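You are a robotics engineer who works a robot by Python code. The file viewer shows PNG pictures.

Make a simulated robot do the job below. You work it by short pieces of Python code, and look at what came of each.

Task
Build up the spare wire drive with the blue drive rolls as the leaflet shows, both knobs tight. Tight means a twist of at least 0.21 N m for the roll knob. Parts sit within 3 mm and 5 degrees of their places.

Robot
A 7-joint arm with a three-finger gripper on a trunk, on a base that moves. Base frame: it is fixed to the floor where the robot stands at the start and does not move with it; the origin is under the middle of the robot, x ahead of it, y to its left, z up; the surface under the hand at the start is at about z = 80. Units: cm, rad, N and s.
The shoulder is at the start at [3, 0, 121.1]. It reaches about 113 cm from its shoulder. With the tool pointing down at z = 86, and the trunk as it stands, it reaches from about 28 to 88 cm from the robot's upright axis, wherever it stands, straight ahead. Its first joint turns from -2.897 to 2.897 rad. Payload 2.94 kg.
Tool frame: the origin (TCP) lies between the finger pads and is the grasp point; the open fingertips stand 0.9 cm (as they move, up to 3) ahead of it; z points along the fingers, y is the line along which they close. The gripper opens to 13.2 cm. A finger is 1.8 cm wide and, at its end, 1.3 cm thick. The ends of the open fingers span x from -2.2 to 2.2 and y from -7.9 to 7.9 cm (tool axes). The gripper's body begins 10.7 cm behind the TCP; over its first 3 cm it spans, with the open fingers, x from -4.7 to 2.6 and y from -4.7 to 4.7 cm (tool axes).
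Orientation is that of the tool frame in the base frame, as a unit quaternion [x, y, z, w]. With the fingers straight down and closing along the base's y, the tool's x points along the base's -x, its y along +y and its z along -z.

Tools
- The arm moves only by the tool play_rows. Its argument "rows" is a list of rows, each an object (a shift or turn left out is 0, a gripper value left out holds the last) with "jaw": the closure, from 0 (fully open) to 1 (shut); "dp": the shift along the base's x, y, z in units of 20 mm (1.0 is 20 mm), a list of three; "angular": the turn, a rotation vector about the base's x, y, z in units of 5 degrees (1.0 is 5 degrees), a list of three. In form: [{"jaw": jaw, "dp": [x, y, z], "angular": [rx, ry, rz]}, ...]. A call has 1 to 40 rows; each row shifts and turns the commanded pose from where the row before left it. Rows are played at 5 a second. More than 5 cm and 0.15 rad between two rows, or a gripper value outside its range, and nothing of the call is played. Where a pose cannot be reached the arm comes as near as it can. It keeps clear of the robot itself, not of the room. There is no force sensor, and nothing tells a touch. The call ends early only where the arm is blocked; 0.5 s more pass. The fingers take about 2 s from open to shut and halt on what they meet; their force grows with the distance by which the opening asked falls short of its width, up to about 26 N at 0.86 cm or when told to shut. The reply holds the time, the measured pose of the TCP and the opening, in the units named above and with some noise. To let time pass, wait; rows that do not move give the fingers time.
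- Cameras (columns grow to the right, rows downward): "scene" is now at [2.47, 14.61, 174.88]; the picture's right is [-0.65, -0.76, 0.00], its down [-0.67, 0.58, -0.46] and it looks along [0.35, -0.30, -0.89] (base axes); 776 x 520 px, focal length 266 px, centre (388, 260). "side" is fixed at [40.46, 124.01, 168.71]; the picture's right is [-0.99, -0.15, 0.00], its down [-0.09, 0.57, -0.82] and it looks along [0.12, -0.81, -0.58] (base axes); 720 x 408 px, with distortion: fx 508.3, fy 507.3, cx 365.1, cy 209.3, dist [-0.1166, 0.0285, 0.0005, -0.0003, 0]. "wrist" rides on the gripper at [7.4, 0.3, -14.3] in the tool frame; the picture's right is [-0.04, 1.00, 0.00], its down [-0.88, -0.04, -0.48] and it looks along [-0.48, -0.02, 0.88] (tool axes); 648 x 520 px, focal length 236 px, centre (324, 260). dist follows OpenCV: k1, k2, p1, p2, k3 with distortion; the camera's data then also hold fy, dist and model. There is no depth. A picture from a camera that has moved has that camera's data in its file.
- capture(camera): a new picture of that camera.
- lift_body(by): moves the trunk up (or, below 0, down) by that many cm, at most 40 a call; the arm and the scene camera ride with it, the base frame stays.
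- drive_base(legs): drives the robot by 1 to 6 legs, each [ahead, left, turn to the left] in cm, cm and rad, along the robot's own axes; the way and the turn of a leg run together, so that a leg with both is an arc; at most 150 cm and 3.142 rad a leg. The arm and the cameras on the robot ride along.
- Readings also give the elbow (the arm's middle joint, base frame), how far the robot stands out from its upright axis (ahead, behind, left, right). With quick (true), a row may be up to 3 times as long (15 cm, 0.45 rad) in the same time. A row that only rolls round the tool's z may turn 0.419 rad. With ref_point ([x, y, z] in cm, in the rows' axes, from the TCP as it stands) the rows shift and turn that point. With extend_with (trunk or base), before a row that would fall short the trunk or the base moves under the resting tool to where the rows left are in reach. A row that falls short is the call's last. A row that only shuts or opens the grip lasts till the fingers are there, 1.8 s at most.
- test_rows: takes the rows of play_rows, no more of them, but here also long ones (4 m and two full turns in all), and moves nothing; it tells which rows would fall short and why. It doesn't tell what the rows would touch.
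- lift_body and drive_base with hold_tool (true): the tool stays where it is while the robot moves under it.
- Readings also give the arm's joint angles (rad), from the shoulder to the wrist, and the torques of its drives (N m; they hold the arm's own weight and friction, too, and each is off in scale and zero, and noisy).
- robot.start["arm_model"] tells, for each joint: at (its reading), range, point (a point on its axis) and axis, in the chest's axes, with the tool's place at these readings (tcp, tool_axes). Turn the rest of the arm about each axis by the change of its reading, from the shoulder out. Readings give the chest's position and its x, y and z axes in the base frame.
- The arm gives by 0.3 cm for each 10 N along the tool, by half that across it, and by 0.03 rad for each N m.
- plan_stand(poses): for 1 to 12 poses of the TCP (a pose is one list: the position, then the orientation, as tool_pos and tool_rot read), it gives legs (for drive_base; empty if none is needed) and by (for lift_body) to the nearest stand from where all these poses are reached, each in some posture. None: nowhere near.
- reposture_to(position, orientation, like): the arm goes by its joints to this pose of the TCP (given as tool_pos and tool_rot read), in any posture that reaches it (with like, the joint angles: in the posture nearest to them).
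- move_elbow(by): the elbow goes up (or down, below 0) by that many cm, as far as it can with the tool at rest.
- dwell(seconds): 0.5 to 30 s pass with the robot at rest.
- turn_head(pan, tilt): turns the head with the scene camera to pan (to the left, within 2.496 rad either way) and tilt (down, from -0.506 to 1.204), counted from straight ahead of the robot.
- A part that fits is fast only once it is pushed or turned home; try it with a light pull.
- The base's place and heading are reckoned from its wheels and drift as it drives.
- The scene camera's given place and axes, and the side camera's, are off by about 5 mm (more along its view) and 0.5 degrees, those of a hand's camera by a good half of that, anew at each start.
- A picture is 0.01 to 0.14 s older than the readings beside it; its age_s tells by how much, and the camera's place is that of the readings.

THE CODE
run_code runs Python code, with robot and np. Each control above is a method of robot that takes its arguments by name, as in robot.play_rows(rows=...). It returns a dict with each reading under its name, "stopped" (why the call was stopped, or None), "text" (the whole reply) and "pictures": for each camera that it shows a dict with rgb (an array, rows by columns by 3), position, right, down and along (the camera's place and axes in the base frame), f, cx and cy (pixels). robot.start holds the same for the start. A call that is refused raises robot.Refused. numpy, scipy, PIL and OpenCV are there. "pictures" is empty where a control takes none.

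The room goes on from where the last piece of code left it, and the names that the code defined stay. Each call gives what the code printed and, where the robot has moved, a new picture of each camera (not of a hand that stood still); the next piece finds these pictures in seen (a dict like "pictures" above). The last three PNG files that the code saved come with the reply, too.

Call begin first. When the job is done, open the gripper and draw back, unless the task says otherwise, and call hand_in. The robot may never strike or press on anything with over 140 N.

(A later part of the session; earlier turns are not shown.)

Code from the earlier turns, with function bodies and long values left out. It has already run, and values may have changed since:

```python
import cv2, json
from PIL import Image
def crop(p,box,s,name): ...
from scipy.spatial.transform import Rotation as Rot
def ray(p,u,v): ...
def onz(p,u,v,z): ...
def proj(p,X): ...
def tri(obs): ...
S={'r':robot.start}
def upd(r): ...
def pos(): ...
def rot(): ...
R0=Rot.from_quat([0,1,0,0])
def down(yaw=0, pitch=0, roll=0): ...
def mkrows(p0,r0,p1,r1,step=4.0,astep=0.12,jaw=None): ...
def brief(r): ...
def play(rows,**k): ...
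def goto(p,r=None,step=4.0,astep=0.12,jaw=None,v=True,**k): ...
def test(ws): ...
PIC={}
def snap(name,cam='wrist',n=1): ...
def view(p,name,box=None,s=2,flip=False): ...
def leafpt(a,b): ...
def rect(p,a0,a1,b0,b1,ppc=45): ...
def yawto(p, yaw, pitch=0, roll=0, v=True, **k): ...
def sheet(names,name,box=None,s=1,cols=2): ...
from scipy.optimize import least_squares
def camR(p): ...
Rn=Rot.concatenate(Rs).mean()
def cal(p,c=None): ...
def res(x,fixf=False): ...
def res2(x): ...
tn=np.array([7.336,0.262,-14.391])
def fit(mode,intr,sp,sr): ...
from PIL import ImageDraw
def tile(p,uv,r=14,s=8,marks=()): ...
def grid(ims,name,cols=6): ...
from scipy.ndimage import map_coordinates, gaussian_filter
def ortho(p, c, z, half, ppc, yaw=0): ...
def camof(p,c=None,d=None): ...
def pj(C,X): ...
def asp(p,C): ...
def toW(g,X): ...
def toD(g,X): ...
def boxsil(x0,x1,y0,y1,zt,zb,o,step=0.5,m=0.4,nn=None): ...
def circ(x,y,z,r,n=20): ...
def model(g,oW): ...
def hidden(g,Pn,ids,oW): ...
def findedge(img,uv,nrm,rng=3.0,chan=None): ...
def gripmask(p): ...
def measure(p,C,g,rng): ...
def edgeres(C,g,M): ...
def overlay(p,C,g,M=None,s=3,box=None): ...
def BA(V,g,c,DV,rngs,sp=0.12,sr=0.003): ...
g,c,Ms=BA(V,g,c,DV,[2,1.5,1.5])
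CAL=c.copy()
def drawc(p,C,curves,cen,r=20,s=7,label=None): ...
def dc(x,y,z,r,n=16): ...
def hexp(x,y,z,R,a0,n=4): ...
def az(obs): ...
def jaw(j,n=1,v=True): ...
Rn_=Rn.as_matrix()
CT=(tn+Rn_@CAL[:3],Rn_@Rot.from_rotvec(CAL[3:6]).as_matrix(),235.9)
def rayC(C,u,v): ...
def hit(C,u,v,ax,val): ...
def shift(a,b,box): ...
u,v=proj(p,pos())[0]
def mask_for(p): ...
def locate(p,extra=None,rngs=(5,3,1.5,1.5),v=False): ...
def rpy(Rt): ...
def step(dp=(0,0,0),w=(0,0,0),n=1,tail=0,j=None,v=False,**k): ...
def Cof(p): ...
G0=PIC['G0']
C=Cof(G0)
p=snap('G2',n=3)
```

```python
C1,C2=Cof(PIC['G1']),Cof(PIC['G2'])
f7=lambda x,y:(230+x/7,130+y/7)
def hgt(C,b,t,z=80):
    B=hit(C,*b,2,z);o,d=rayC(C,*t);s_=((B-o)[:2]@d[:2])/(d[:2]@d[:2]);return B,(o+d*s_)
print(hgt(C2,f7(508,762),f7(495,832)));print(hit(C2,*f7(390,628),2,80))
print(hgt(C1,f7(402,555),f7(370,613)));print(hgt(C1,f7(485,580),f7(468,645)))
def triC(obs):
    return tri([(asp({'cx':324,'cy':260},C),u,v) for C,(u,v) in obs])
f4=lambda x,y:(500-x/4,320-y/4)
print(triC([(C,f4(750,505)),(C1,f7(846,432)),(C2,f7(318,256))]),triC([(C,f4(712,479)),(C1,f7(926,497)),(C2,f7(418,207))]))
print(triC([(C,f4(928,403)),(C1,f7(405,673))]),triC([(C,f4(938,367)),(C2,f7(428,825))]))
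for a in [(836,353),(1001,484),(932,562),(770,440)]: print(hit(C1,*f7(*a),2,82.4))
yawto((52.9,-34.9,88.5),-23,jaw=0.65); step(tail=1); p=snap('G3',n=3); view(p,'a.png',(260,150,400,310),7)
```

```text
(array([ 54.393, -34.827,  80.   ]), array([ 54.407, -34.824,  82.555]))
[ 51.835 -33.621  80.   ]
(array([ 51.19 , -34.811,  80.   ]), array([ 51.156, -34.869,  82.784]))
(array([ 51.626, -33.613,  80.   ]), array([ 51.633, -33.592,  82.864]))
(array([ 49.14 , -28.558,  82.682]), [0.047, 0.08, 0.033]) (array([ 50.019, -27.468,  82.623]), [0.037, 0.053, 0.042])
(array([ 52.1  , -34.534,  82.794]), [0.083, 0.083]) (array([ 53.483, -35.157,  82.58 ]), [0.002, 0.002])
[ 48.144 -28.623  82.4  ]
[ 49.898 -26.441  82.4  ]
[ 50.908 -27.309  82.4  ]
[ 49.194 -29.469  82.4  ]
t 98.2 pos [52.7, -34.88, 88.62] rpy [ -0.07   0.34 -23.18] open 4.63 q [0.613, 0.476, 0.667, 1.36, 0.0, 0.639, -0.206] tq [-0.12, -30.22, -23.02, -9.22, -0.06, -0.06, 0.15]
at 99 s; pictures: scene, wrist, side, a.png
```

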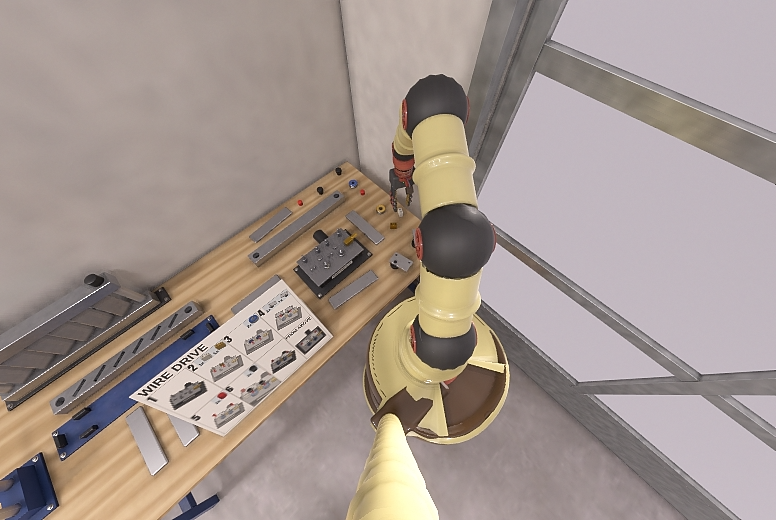

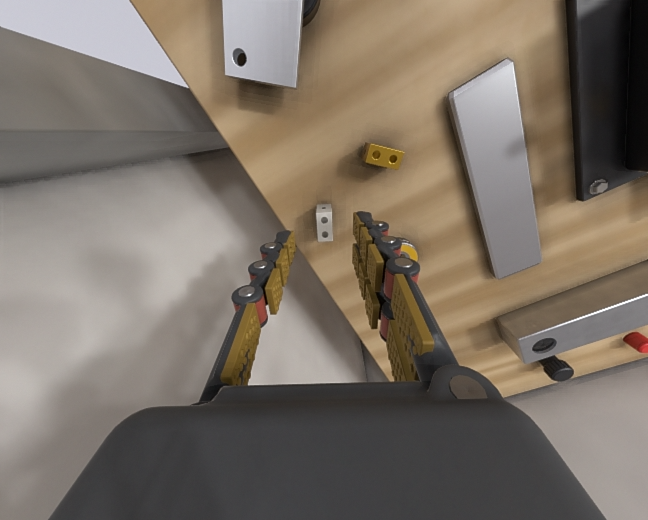

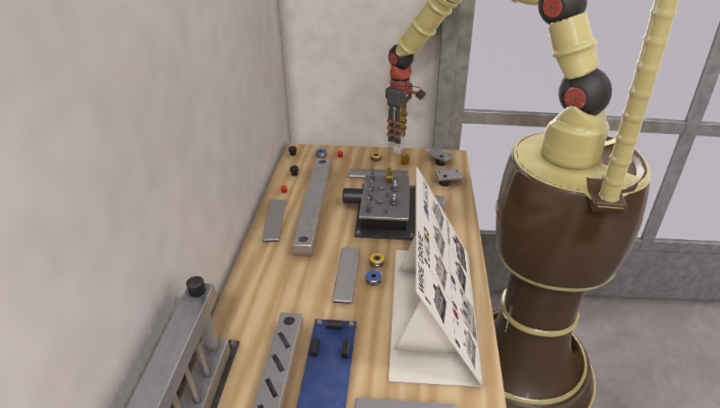

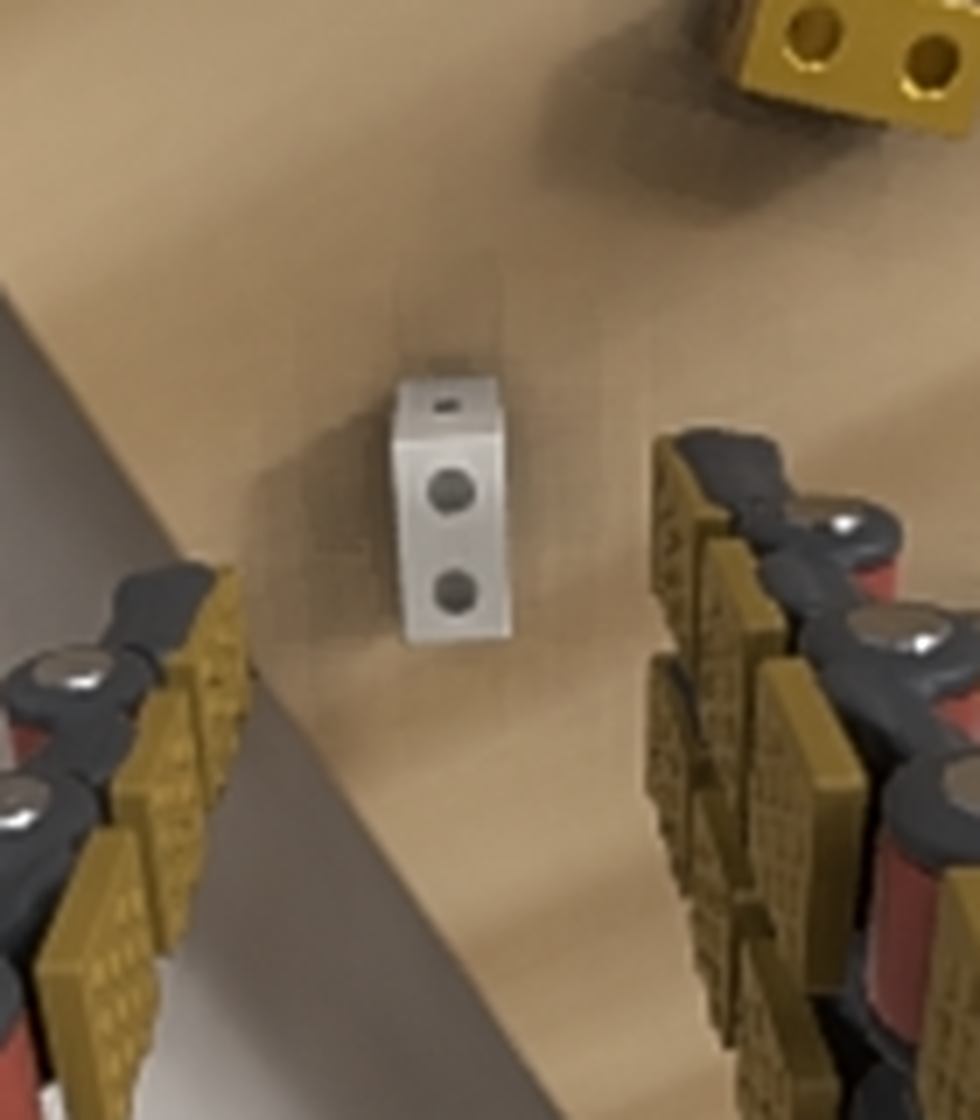

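```python
def blob(p,uv,r=5,dark=True,ch=None,it=3):
    im=p['rgb'].astype(np.float32);im=im.mean(2) if ch is None else im@np.array(ch,np.float32)
    u,v=uv
    for _ in range(it):
        t=np.arange(-r,r+.01,0.25);X,Y=np.meshgrid(t,t);I=map_coordinates(im,[v+Y-.5,u+X-.5],order=1);Rr=np.hypot(X,Y)
        if not dark: I=-I
        bg=np.median(I[(Rr>r-0.8)&(Rr<=r)]);fg=np.median(I[Rr<r*0.4]);w=np.clip((bg-I)/(bg-fg+1e-6)-0.25,0,0.5)*(Rr<=r)
        u+=(w*X).sum()/w.sum();v+=(w*Y).sum()/w.sum()
    return np.array([u,v])
def toolpose(p):
    C=Cof(p);Rt=C[1]@CT[1].T;return C[0]-Rt@CT[0],Rt
def correct(pt,yaw,cur,n=1,tail=0,v=False,pitch=0,roll=0):
    # shift the commanded pose by (wanted - seen)
    o,Rt=cur;w=np.degrees((down(yaw,pitch,roll)*Rot.from_matrix(Rt).inv()).as_rotvec());dp=np.array(pt)-o
    n=max(n,int(np.ceil(np.linalg.norm(dp)/3)),int(np.ceil(np.linalg.norm(w)/6)))
    S['yaw']=yaw
    return step(dp,w,n,tail,v=v)
p=PIC['G3'];C=Cof(p)
a=hit(C,*blob(p,(260+451/7,150+490/7)),2,82.6);b=hit(C,*blob(p,(260+455/7,150+592/7)),2,82.6)
cen=(a+b)/2;yw=np.degrees(np.arctan2(*(b-a)[1::-1]));print(a,b,np.linalg.norm(a-b),yw)
correct((cen[0],cen[1],86.5),yw,toolpose(p),n=2,v=True); jaw(0.73)
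step((0,0,-2.7),n=3,tail=1,v=True); p=snap('G4',n=2); view(p,'a.png',(260,170,400,310),7)
```

```text
[ 52.15  -34.633  82.6  ] [ 53.414 -35.176  82.6  ] 1.3762577356143815 -23.26945564969118
t 99.7 pos [52.91, -34.82, 86.45] rpy [ -0.09  -0.14 -22.84] open 4.63 q [0.611, 0.508, 0.679, 1.344, -0.002, 0.602, -0.209] tq [-0.8, -30.43, -22.94, -8.83, 0.09, -0.06, 0.09] 
t 100.6 pos [52.89, -34.82, 86.47] rpy [  0.02  -0.11 -22.84] open 3.6 q [0.611, 0.508, 0.679, 1.344, -0.002, 0.604, -0.211] tq [-0.8, -30.37, -23.14, -9.02, -0.01, -0.04, 0.13] 
t 101.9 pos [52.94, -34.86, 83.94] rpy [  0.02  -0.11 -22.84] open 3.6 q [0.611, 0.552, 0.691, 1.323, -0.002, 0.569, -0.211] tq [-0.84, -31.3, -22.77, -8.64, 0.03, -0.11, 0.14]
at 102 s; pictures: scene, wrist, side, a.png
```

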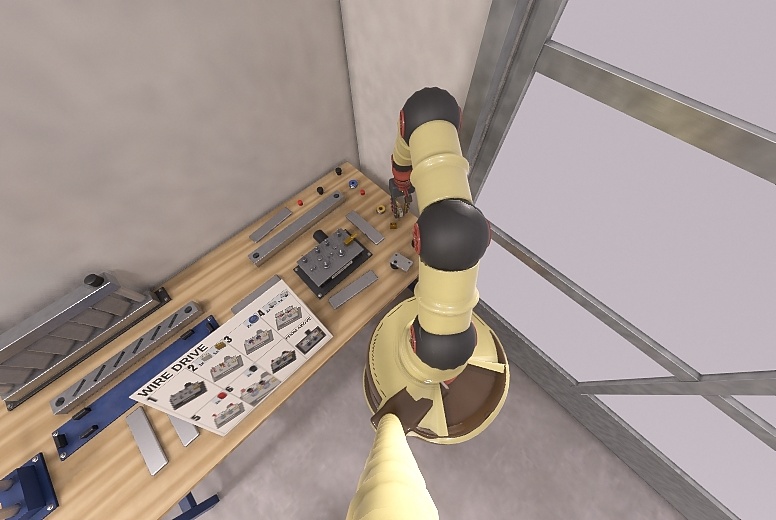

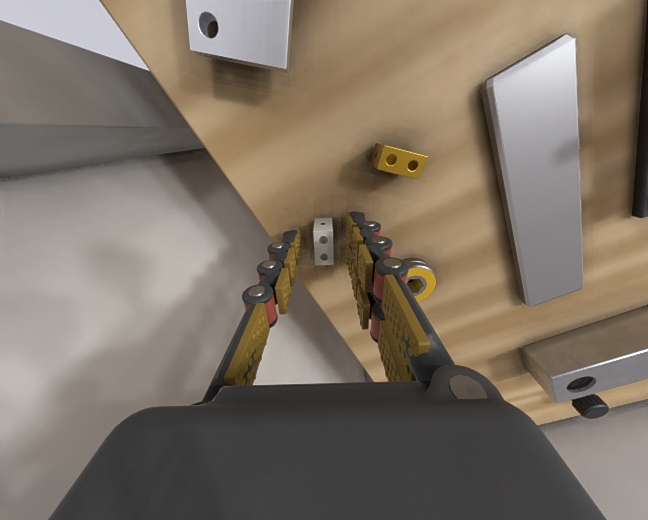

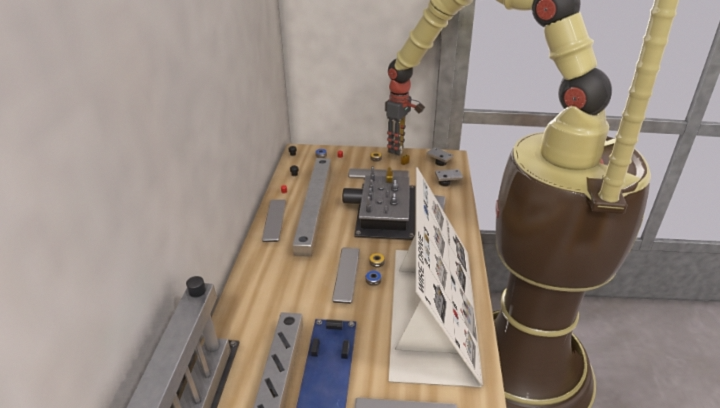

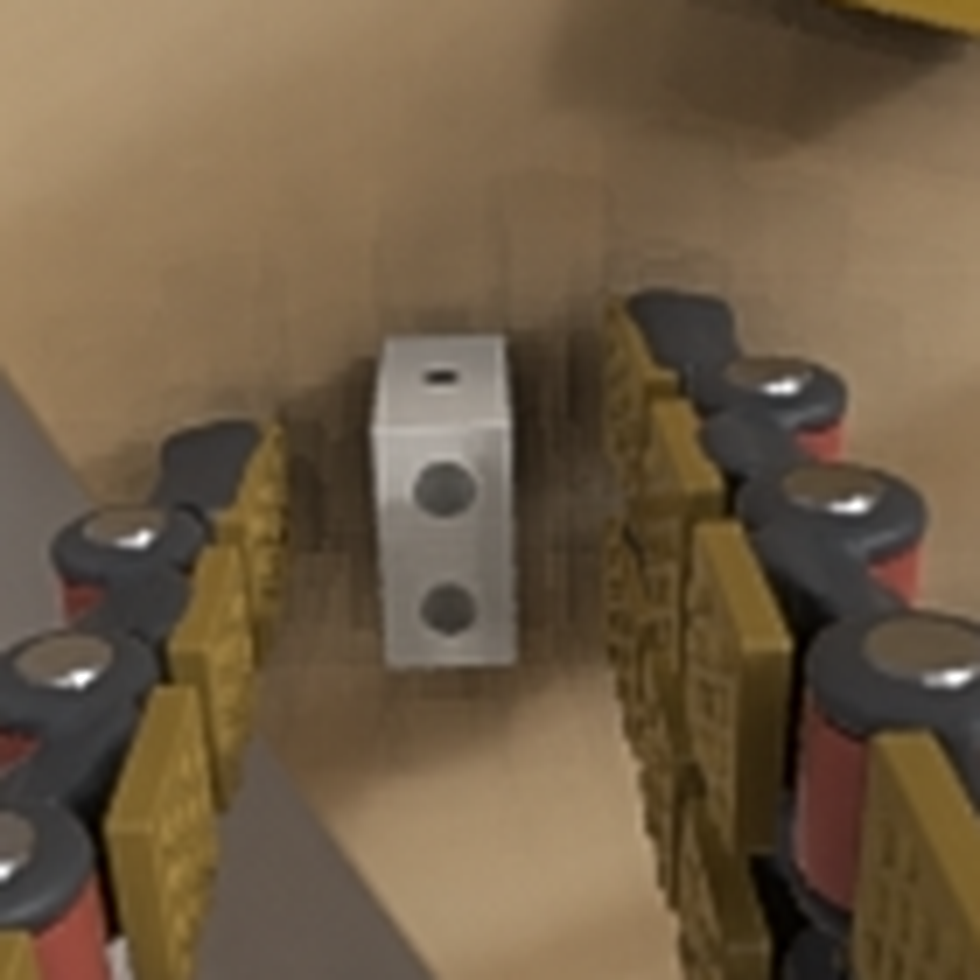

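```python
p=PIC['G4']
for uv in [(260+444/7,170+489/7),(260+447/7,170+609/7)]: print(hit(CT,*blob(p,uv,6),2,1.27))
for uv in [(385,336),(505,336)]: print(hit(CT,260+uv[0]/7,170+uv[1]/7,2,3.87))
for uv in [(373,428),(512,428),(387,665),(516,665)]: print(hit(CT,260+uv[0]/7,170+uv[1]/7,2,1.27))
jaw(0.85,0);jaw(0.9,0);jaw(1.0,2); p=snap('G5',n=2)
step((0,0,3),n=3,tail=1,v=True); q=snap('G6',n=2)
sheet(['G5','G6'],'a.png',(280,190,370,300),8)
```

```text
[ 0.714 -0.007  1.27 ]
[-0.662 -0.028  1.27 ]
[ 1.543 -0.672  3.87 ]
[1.482 0.702 3.87 ]
[ 1.451 -0.715  1.27 ]
[1.39  0.689 1.27 ]
[-1.313 -0.743  1.27 ]
[-1.375  0.664  1.27 ]
t 102.6 pos [52.96, -34.88, 83.95] rpy [  0.     0.   -22.84] open 1.98 q [0.611, 0.552, 0.689, 1.321, -0.002, 0.572, -0.211] tq [-0.75, -30.75, -22.93, -8.76, 0.03, -0.02, 0.12] 
t 103.4 pos [52.9, -34.84, 83.96] rpy [ -0.05   0.22 -22.73] open 1.38 q [0.611, 0.552, 0.691, 1.323, -0.002, 0.572, -0.211] tq [-0.84, -30.39, -23.07, -8.89, 0.0, 0.07, 0.11] 
t 104.6 pos [52.94, -34.87, 83.96] rpy [ -0.18  -0.27 -22.84] open 1.38 q [0.611, 0.55, 0.691, 1.323, -0.002, 0.567, -0.211] tq [-0.76, -29.44, -21.92, -8.25, 0.01, -0.19, 0.12] 
t 105.6 pos [52.87, -34.8, 86.63] rpy [ -0.16  -0.38 -22.84] open 1.38 q [0.611, 0.501, 0.679, 1.351, -0.002, 0.6, -0.211] tq [-0.81, -29.61, -23.41, -9.5, -0.01, 0.04, 0.13]
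at 106 s; pictures: scene, wrist, side, a.png
```

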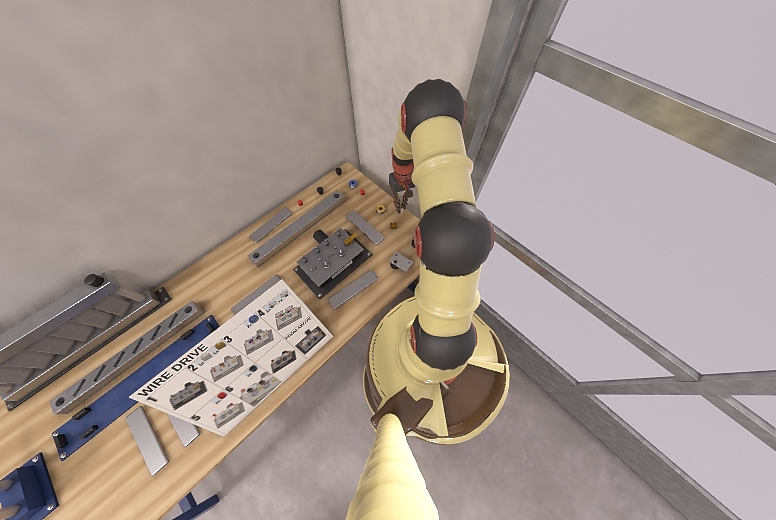

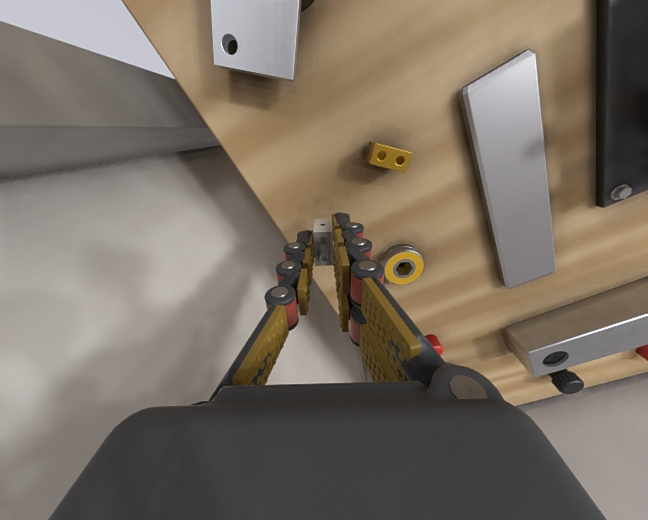

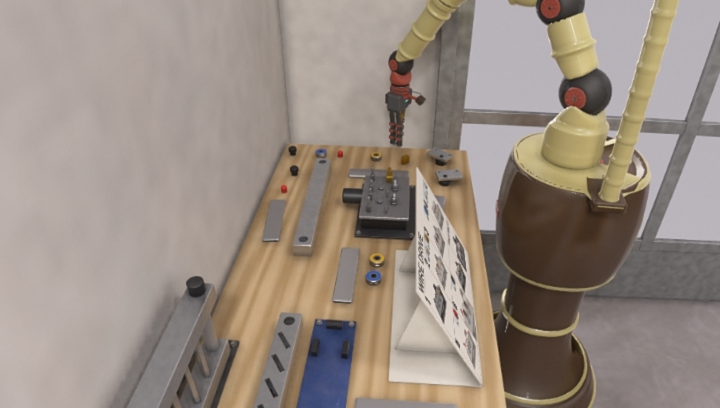

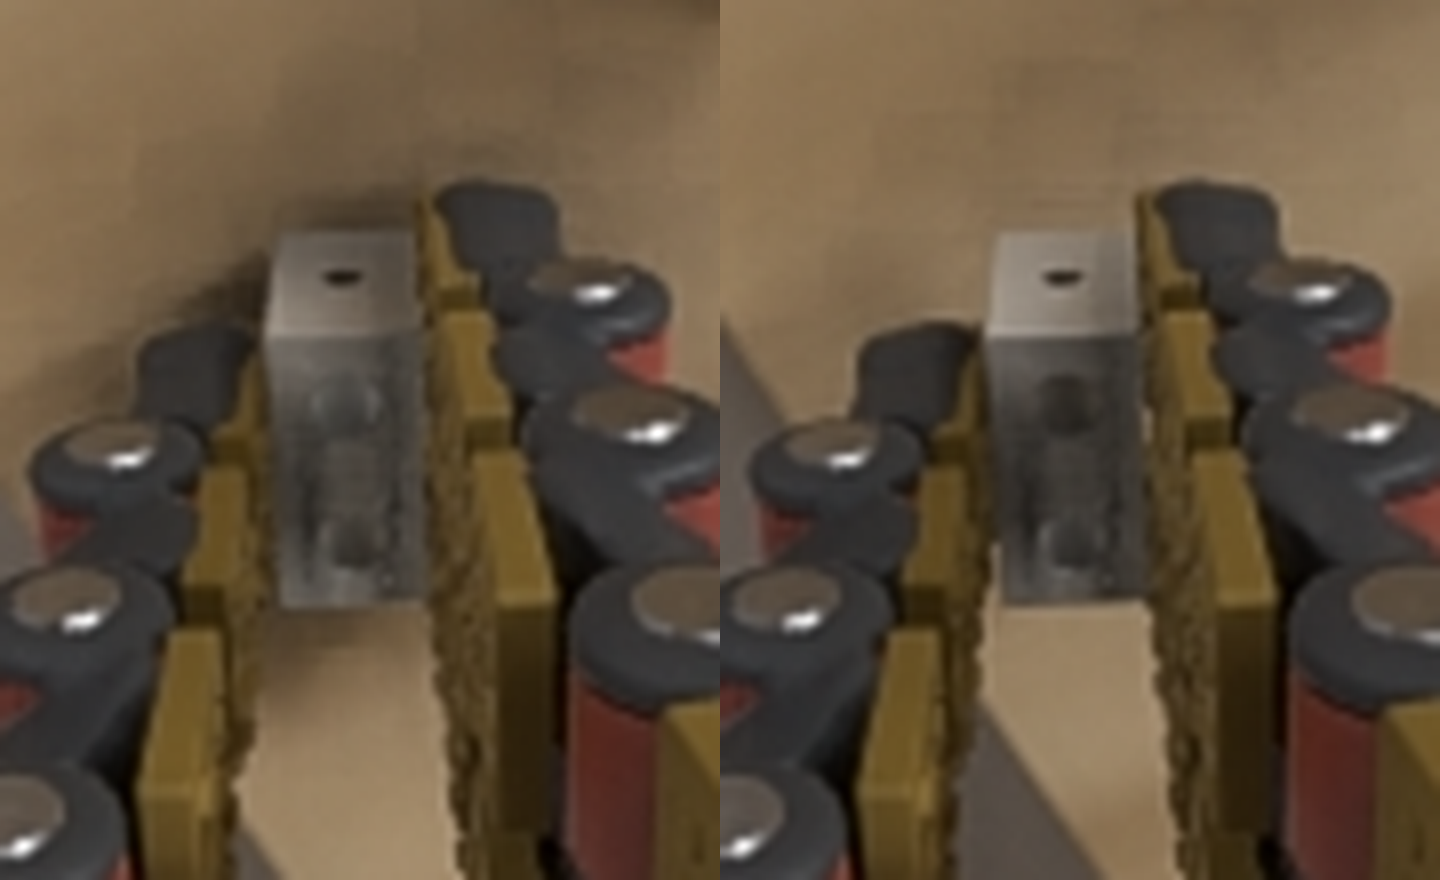

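```python
f8=lambda x,y:(280+x/8,190+y/8)
for uv in [(278,232),(413,232)]: print(hit(CT,*f8(*uv),2,3.9))
for uv in [(266,335),(418,335),(283,604),(428,602)]: print(hit(CT,*f8(*uv),2,1.15))
def heldmask(pts):
    m=np.zeros((520,648),np.uint8);cv2.fillConvexPoly(m,cv2.convexHull(pj(CT,np.array(pts,float)).astype(np.int32)),1);return cv2.dilate(m,np.ones((7,7),np.uint8))
def boxpts(x0,x1,y0,y1,z0,z1): return [[x,y,z] for x in(x0,x1) for y in(y0,y1) for z in(z0,z1)]
def servo(ref,tgt,yaw,mask=None,tol=0.035,it=6,pitch=0,roll=0,v=True,name='tmp'):
    # ref: point in the tool frame; tgt: its wanted place in the drive frame (z absolute); yaw: tool yaw in the base frame
    Rw=down(yaw,pitch,roll);want=toW(g,np.array(tgt,float))[0]-Rw.apply(ref)
    for i in range(it):
        p=snap(name,n=2);o,Rt=locate(p,mask);e=toD(g,o+Rt@np.array(ref))[0]-tgt;ea=np.degrees((Rot.from_matrix(Rt)*Rw.inv()).as_rotvec())
        if v: print(' err',e,'ang',ea,'n',len(p['M'][0]))
        if (np.hypot(*e[:2])<tol and abs(e[2])<0.1 and np.abs(ea).max()<0.3) or i==it-1: break
        k=1.0 if np.linalg.norm(e)>0.15 else 0.8
        dp=(want-o)*k;n=int(np.ceil(np.linalg.norm(dp)/1.5));step(dp,-ea*k,max(1,n),tail=1)
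    S['yaw']=yaw
    return p
step((0,0,10),n=3)
ref=np.array([0.1,-0.03,3.9]);YD=g['yaw'];mk=heldmask(boxpts(-1.5,1.6,-.8,.8,1,4))
W=toW(g,[-0.52,8.06,0])[0]
yawto((W[0],W[1],97),YD+90); goto((W[0],W[1],92.5),down(YD+90),step=2)
p=servo(ref,(-0.52,8.06,87.8),YD+90,mk)
def showtgt(p,curves,name,box=(270,170,380,290),s=8):
    im=Image.fromarray(p['rgb']).crop(box);im=im.resize((im.width*s,im.height*s),Image.BICUBIC);d=ImageDraw.Draw(im)
    for C,cv,col in curves:
        for x,y in (pj(C,cv)-box[:2])*s: d.ellipse([x-1.2,y-1.2,x+1.2,y+1.2],fill=col)
    if name: im.save(name)
    return im
showtgt(p,[(p['C'],dc(-0.52,y,z,0.2,8),'lime') for y in(8.76,7.36) for z in(85.05,86.4)],'a.png')
overlay(p,p['C'],g,p['M'],s=2.5,box=(150,0,520,360)).save('b.png')
```

```text
[ 1.45  -0.699  3.9  ]
[1.39  0.659 3.9  ]
[ 1.444 -0.713  1.15 ]
[1.385 0.622 1.15 ]
[-1.288 -0.731  1.15 ]
[-1.327  0.644  1.15 ]
t 112.1 pos [51.82, 9.03, 96.97] rpy [ 0.41  0.07 93.56] open 1.38 q [-0.182, 0.12, 0.707, 1.696, 0.0, 0.618, -1.452] tq [-1.06, -22.57, -21.24, -8.99, -0.08, -0.04, 0.14] 
t 113.2 pos [51.8, 8.91, 92.52] rpy [-0.07  0.25 93.65] open 1.38 q [-0.18, 0.182, 0.749, 1.676, -0.003, 0.529, -1.45] tq [-0.99, -23.39, -21.23, -8.09, -0.04, 0.01, 0.14] 
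 err [-0.03  -0.289  0.682] ang [-0.197 -0.27  -0.053] n 190
 err [-0.016  0.022 -0.021] ang [-0.199 -0.312 -0.079] n 183
 err [0.013 0.011 0.036] ang [ 0.127  0.095 -0.046] n 182
at 115 s; pictures: scene, wrist, side, a.png, b.png
```

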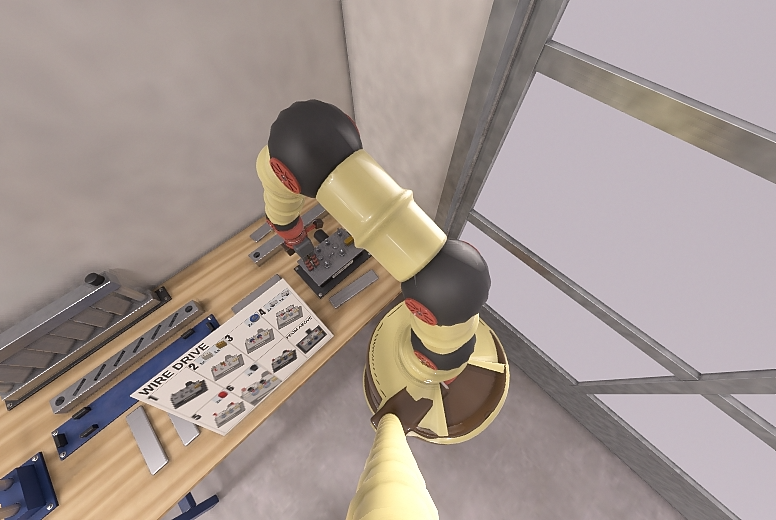

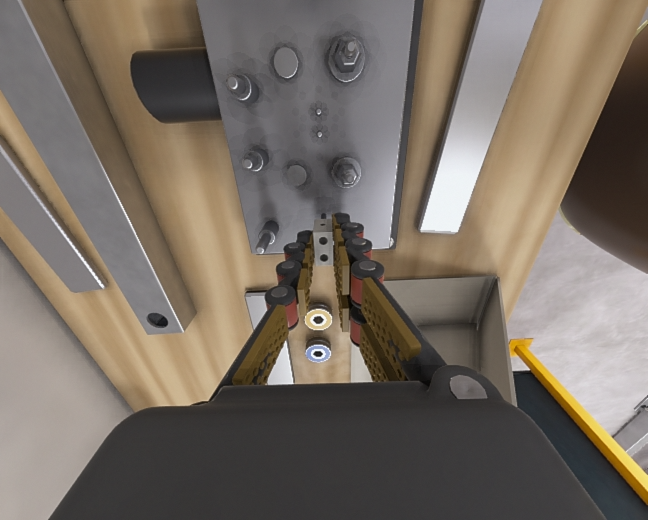

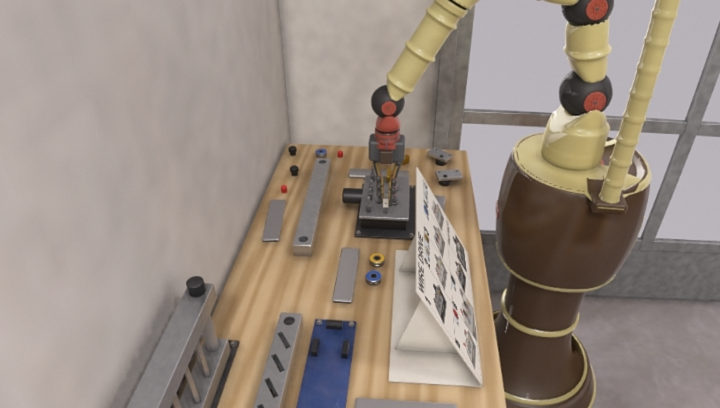

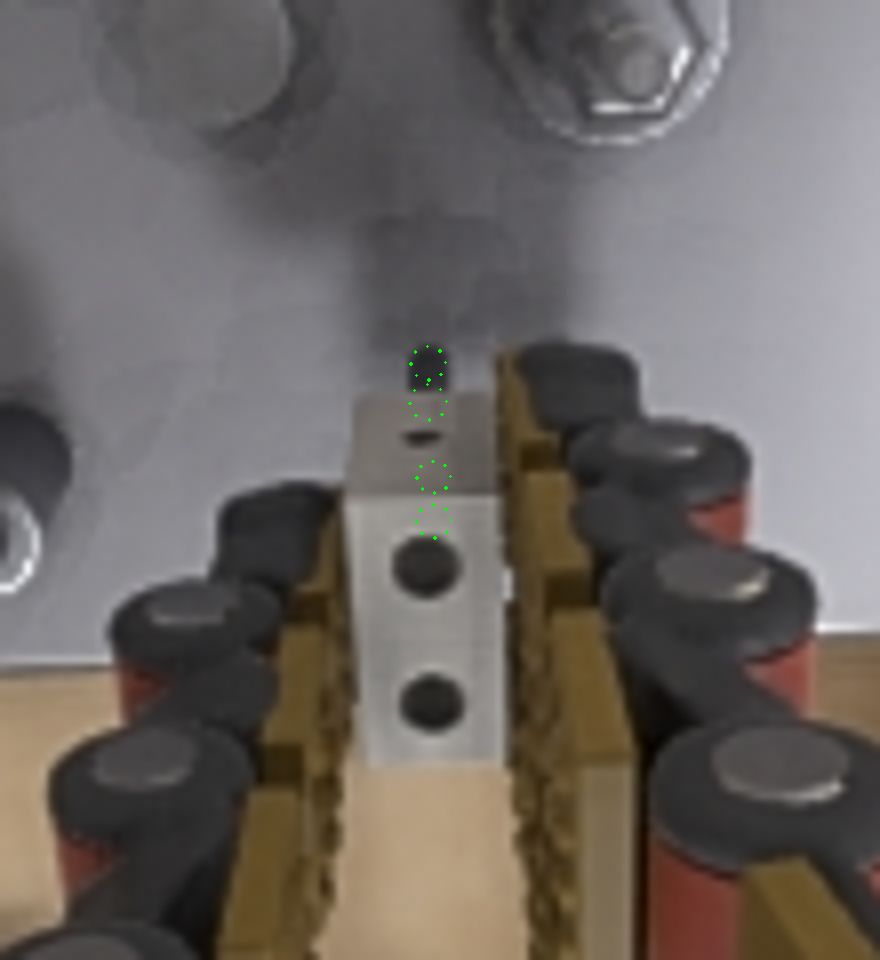

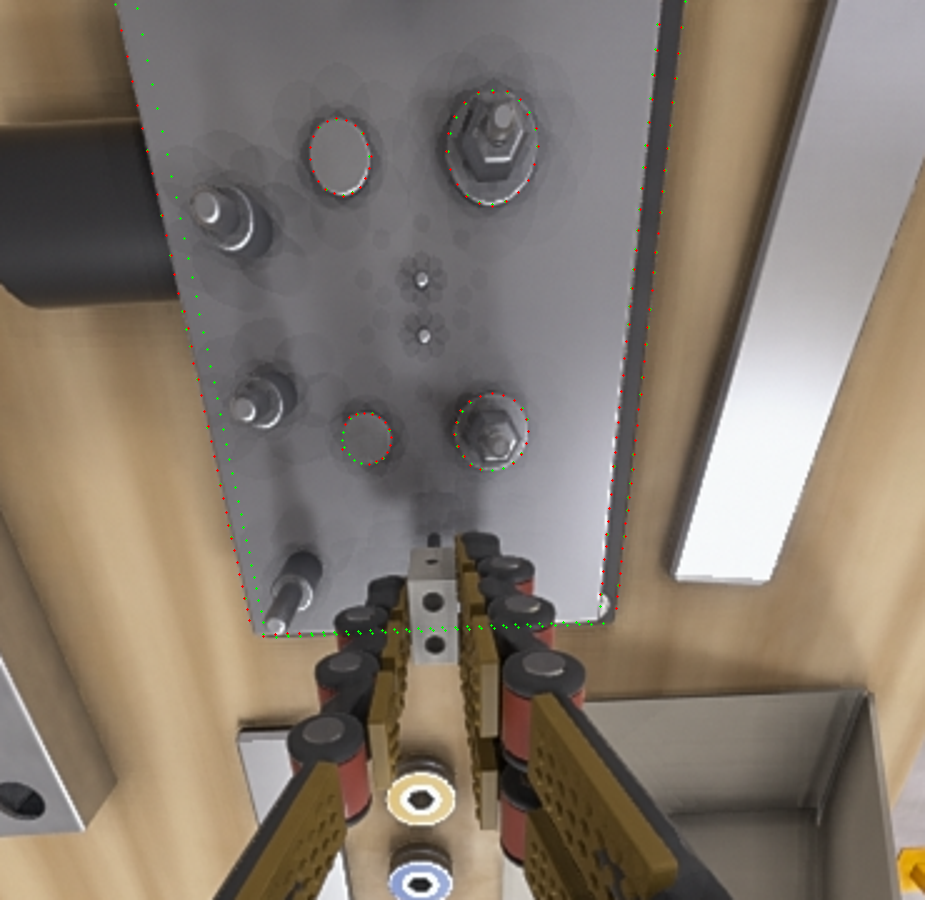

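```python
AM=robot.start['arm_model']
def jac(q):
    R=np.eye(3);t=np.zeros(3);ax=[];pt=[]
    for i in range(7):
        a=R@np.array(AM['axis'][i]);P_=R@np.array(AM['point'][i])+t;ax.append(a);pt.append(P_)
        Ri=Rot.from_rotvec(a/np.linalg.norm(a)*(q[i]-AM['at'][i])).as_matrix();R=Ri@R;t=Ri@(t-P_)+P_
    tcp=R@np.array(AM['tcp'])+t
    return np.array([np.r_[np.cross(a,(tcp-P_)/100),a] for a,P_ in zip(ax,pt)]).T
def tq(): return np.array(S['r']['joint torques'])
def force(t0):
    J=jac(S['r']['joint angles'])[:3];w=np.array([1/.3,1/.5,1/.3,1/.2,1/.07,1/.1,1/.03])
    return -np.linalg.lstsq(np.r_[J.T*w[:,None],np.eye(3)*0.05],np.r_[(tq()-t0)*w,0,0,0],rcond=None)[0]
def descend(ref,tgt,zend,mask,dz=0.25,lagmax=0.2,fix=0.5,box=(290,195,360,285),keep=None):
    p=snap('tmp',n=2);o,Rt=locate(p,mask);x=toD(g,o+Rt@ref)[0];zc=x[2];t0=tq();ims=[]
    while zc>zend+1e-3:
        d=min(dz,zc-zend);e=x[:2]-tgt[:2];e=Rot.from_euler('z',YD,degrees=True).apply([e[0],e[1],0])*fix
        r=step((-e[0],-e[1],-d),tail=1);zc-=d
        p=snap('tmp',n=1);o,Rt=locate(p,mask);x=toD(g,o+Rt@ref)[0]
        print('cmd %.2f z %.2f lag %.2f'%(zc,x[2],x[2]-zc),'xy',x[:2]-tgt[:2],'rpy',rpy(Rt),'F',force(t0).round(1),'open',r['opening'])
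        ims.append(Image.fromarray(p['rgb']).crop(box).resize(((box[2]-box[0])*4,(box[3]-box[1])*4),Image.BICUBIC))
        if x[2]-zc>lagmax or r['stopped']: break
    grid(ims[-10:],'a.png',5);return p,zc
ref=np.array([0.06,-0.02,3.9]);tgt=np.array([-0.52,8.06,86.8])
p=servo(ref,tgt,YD+90,mk)
p,zc=descend(ref,tgt,85.0,mk)
```

```text
err [0.003 0.051 1.036] ang [ 0.126  0.096 -0.048] n 182
 err [ 0.018 -0.091  0.049] ang [ 0.14   0.091 -0.074] n 183
 err [ 0.035  0.007 -0.025] ang [ 0.127  0.077 -0.063] n 185
 err [-0.017 -0.001  0.017] ang [-0.208 -0.098  0.327] n 181
 err [-0.017 -0.01   0.014] ang [-0.211 -0.066  0.303] n 183
 err [ 0.089  0.032 -0.003] ang [ 0.157 -0.356 -0.203] n 184
cmd 86.54 z 86.63 lag 0.09 xy [ 0.008 -0.025] rpy [-0.29  -0.213 93.481] F [-1.7  0.5  2.6] open 1.38
cmd 86.29 z 86.23 lag -0.06 xy [-0.    -0.039] rpy [-0.104 -0.062 93.494] F [-2.9 -1.   1.6] open 1.38
cmd 86.04 z 85.95 lag -0.09 xy [ 0.004 -0.025] rpy [ 0.075 -0.082 93.49 ] F [-2.5 -1.3  0.8] open 1.38
cmd 85.79 z 85.75 lag -0.05 xy [-0.002 -0.024] rpy [ 0.038 -0.114 93.511] F [-2.5 -0.5  1.7] open 1.38
cmd 85.54 z 85.47 lag -0.08 xy [-0.006 -0.028] rpy [ 0.034 -0.087 93.524] F [-1.8 -0.6  0.5] open 1.38
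cmd 85.29 z 85.38 lag 0.08 xy [-0.008 -0.021] rpy [-0.119  0.056 93.47 ] F [-0.2 -2.9  2.3] open 1.38
cmd 85.04 z 85.38 lag 0.33 xy [-0.004 -0.02 ] rpy [-0.124  0.034 93.473] F [-2.7 -1.7  9. ] open 1.38
at 122 s; pictures: scene, wrist, side, a.png
```

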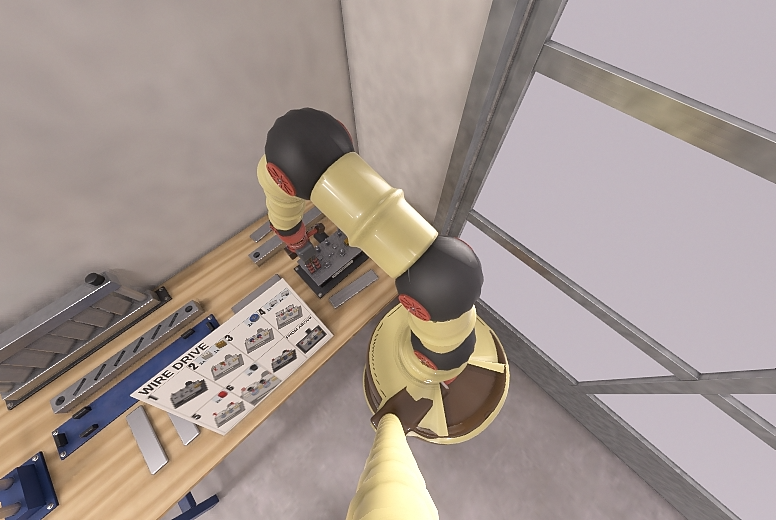

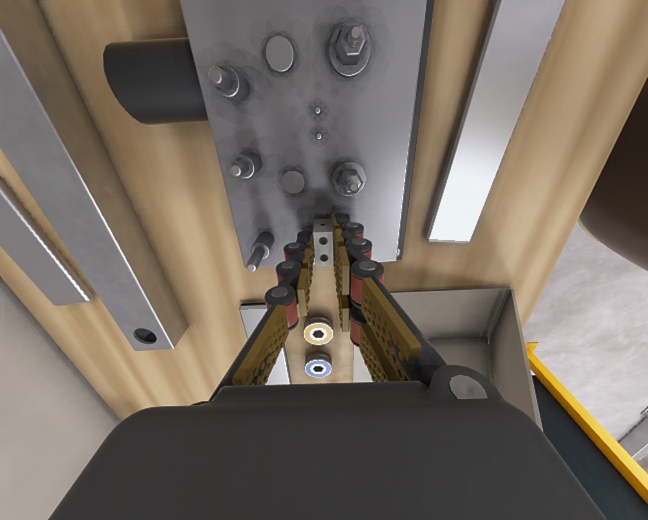

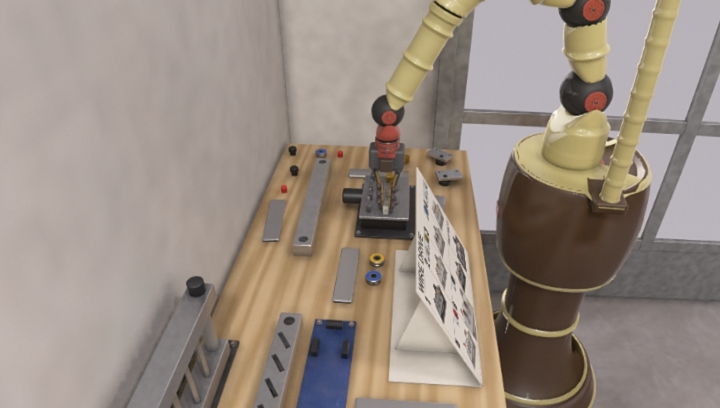

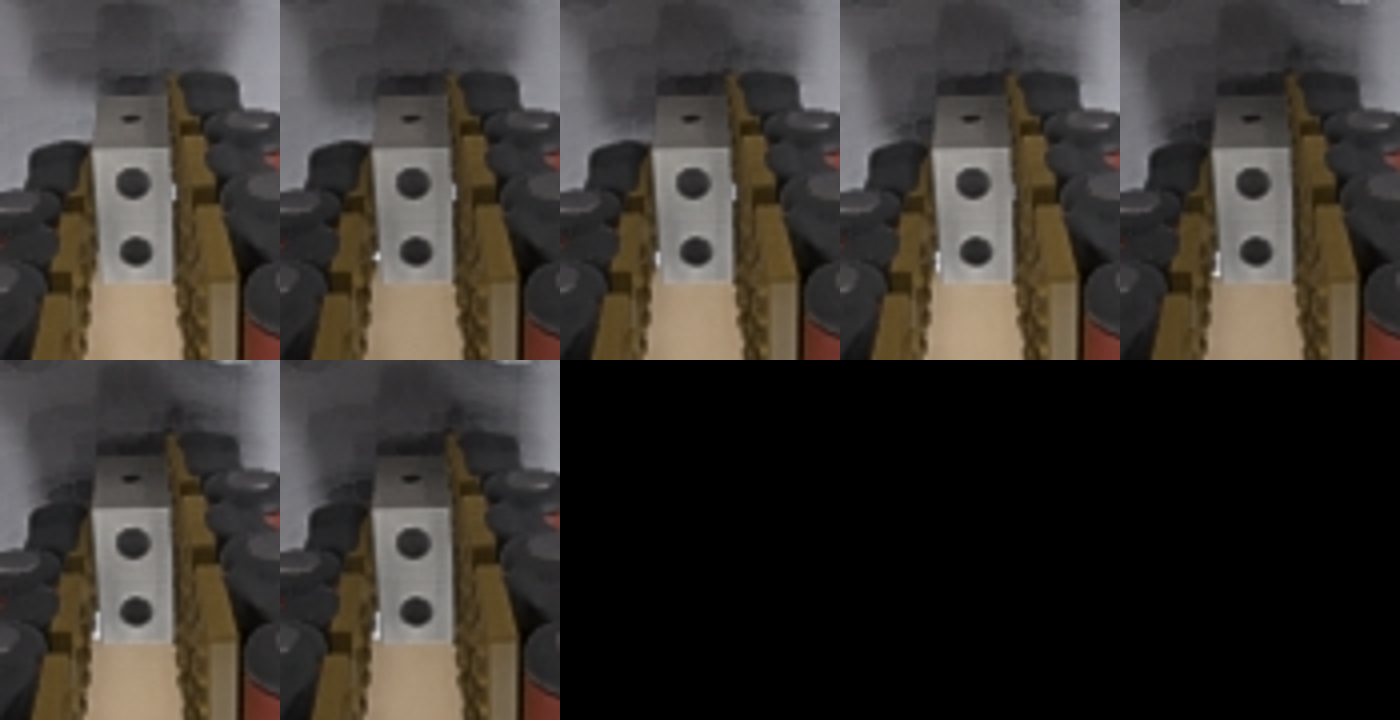

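```python
def look(ref,mask,t0=None,n=2):
    p=snap('tmp',n=n);o,Rt=locate(p,mask);x=toD(g,o+Rt@ref)[0]
    print('ref',x,'rpy',rpy(Rt),'read',pos(),'F',None if t0 is None else force(t0).round(1),'open',S['r']['opening']);return p
t0=tq()
ims=[]
for dz in(-0.2,-0.2,0.4,0.25):
    step((0,0,dz),tail=2);p=look(ref,mk,t0);ims.append(showtgt(p,[],None,(295,200,355,280),6))
grid(ims,'a.png',4)
```

```text
ref [-0.522  8.036 85.372] rpy [-0.01  -0.011 93.501] read [51.88  9.19 89.32] F [-3.1 -0.2  6.2] open 1.38
ref [-0.519  8.035 85.371] rpy [ 0.052 -0.015 93.512] read [51.89  9.19 89.32] F [-4.9 -0.5 11.4] open 1.38
ref [-0.52   8.036 85.369] rpy [ 0.074 -0.009 93.536] read [51.89  9.19 89.32] F [-2.4  0.2  2.3] open 1.38
ref [-0.521  8.037 85.374] rpy [ 0.045 -0.029 93.554] read [51.88  9.19 89.32] F [ 0.5  0.2 -5.8] open 1.38
at 125 s; pictures: scene, wrist, side, a.png
```

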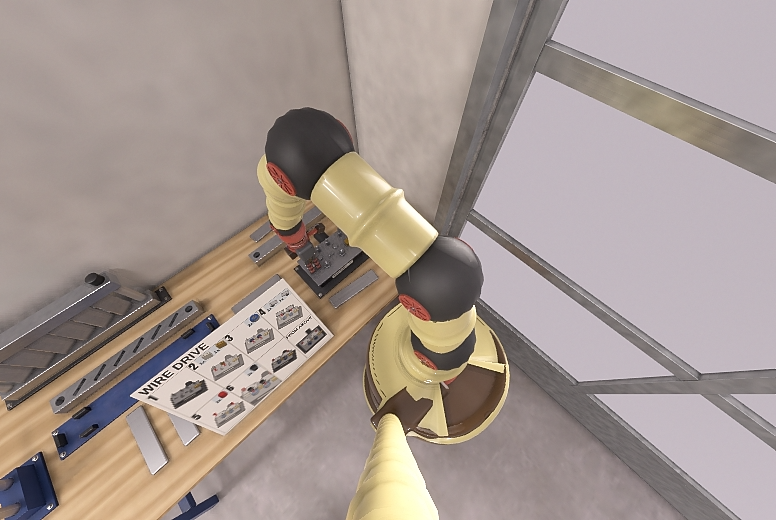

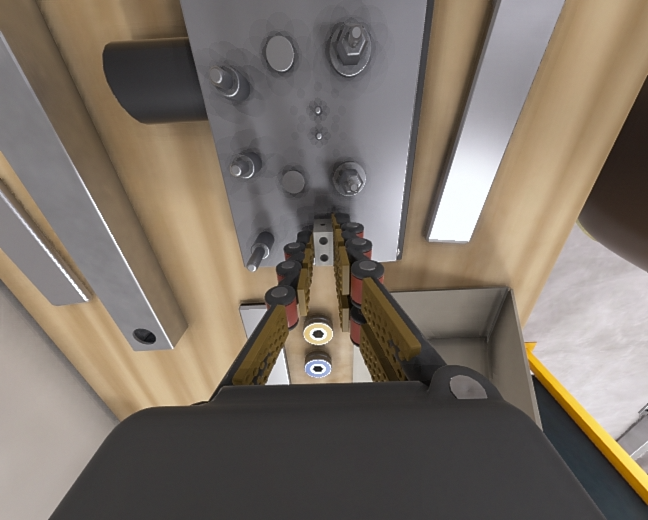

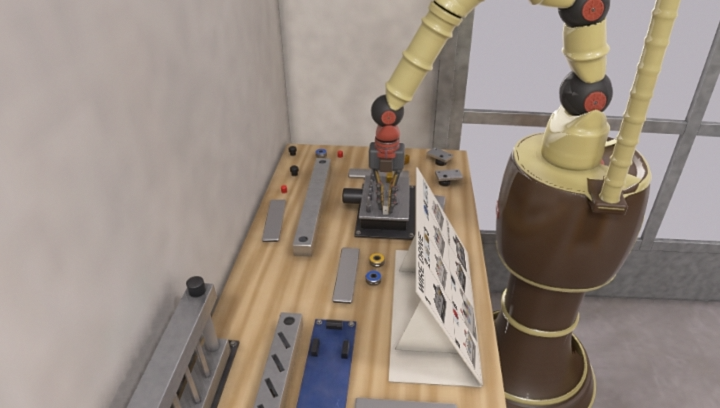

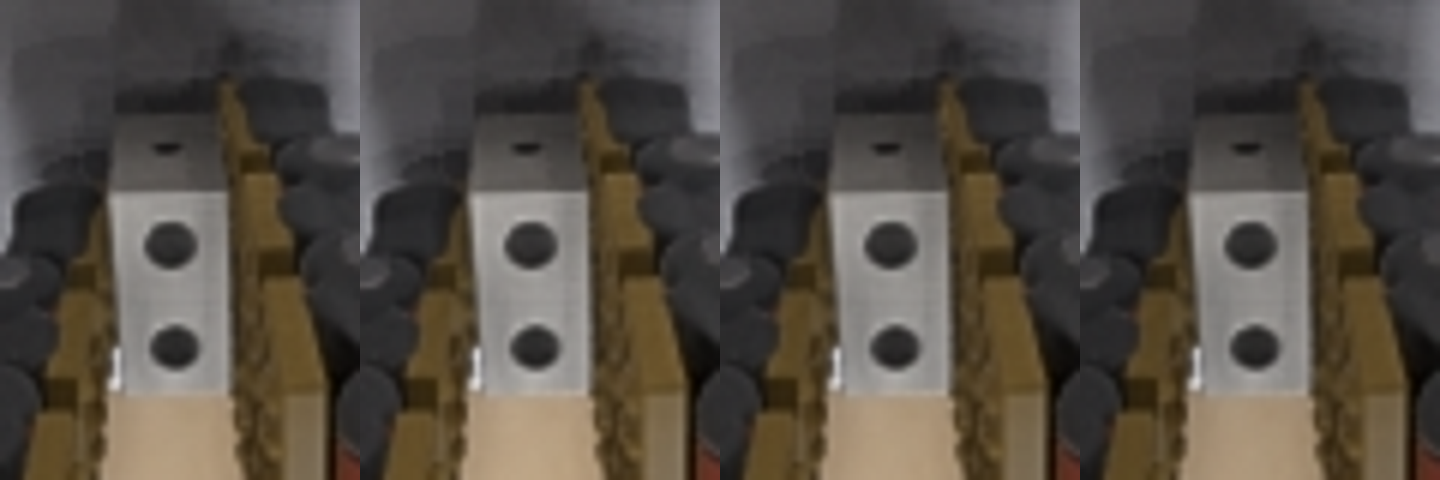

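```python
jaw(0.78,1); step((0,0,5),n=3)
W=toW(g,[1.5,5,0])[0]
yawto((W[0],W[1],96),YD,25,jaw=0.3); step(tail=1); p=snap('W1',n=3); locate(p,v=True)
def boxedges(cx,cy,z0,z1,hx,hy,n=6):
    V_=np.array([[cx+a*hx,cy+b*hy,z] for z in(z0,z1) for a,b in((1,1),(1,-1),(-1,-1),(-1,1))]);E=[(0,1),(1,2),(2,3),(3,0),(4,5),(5,6),(6,7),(7,4),(0,4),(1,5),(2,6),(3,7)]
    return toW(g,np.concatenate([V_[i]+(V_[j]-V_[i])*np.linspace(0,1,n)[:,None] for i,j in E]))
drawc(p,p['C'],[(boxedges(-0.52,8.06,85.1,87.9,0.7,1.4),'lime')]+[(dc(-0.52,y,85.1,0.2,8),'red') for y in(.73,-.67)],toW(g,[-.5,4.5,86]),r=80,s=8).save('a.png')
```

```text
t 126.3 pos [51.92, 9.2, 89.33] rpy [ 0.15 -0.33 93.49] open 2.85 q [-0.18, 0.239, 0.773, 1.646, 0.014, 0.478, -1.464] tq [-0.8, -23.33, -21.19, -7.97, 0.01, 0.12, 0.08] 
t 130.7 pos [54.19, 6.14, 96.06] rpy [  0.33 -24.61   3.33] open 9.28 q [-0.129, 0.101, 0.627, 2.019, 0.546, -0.045, -0.482] tq [-0.62, -19.9, -19.05, -7.59, -0.06, -0.88, 0.1] 
loc n 258 med 0.26 d [ 0.112 -0.001 -0.084] [0.052 0.547 0.148]
at 131 s; pictures: scene, wrist, side, a.png
```

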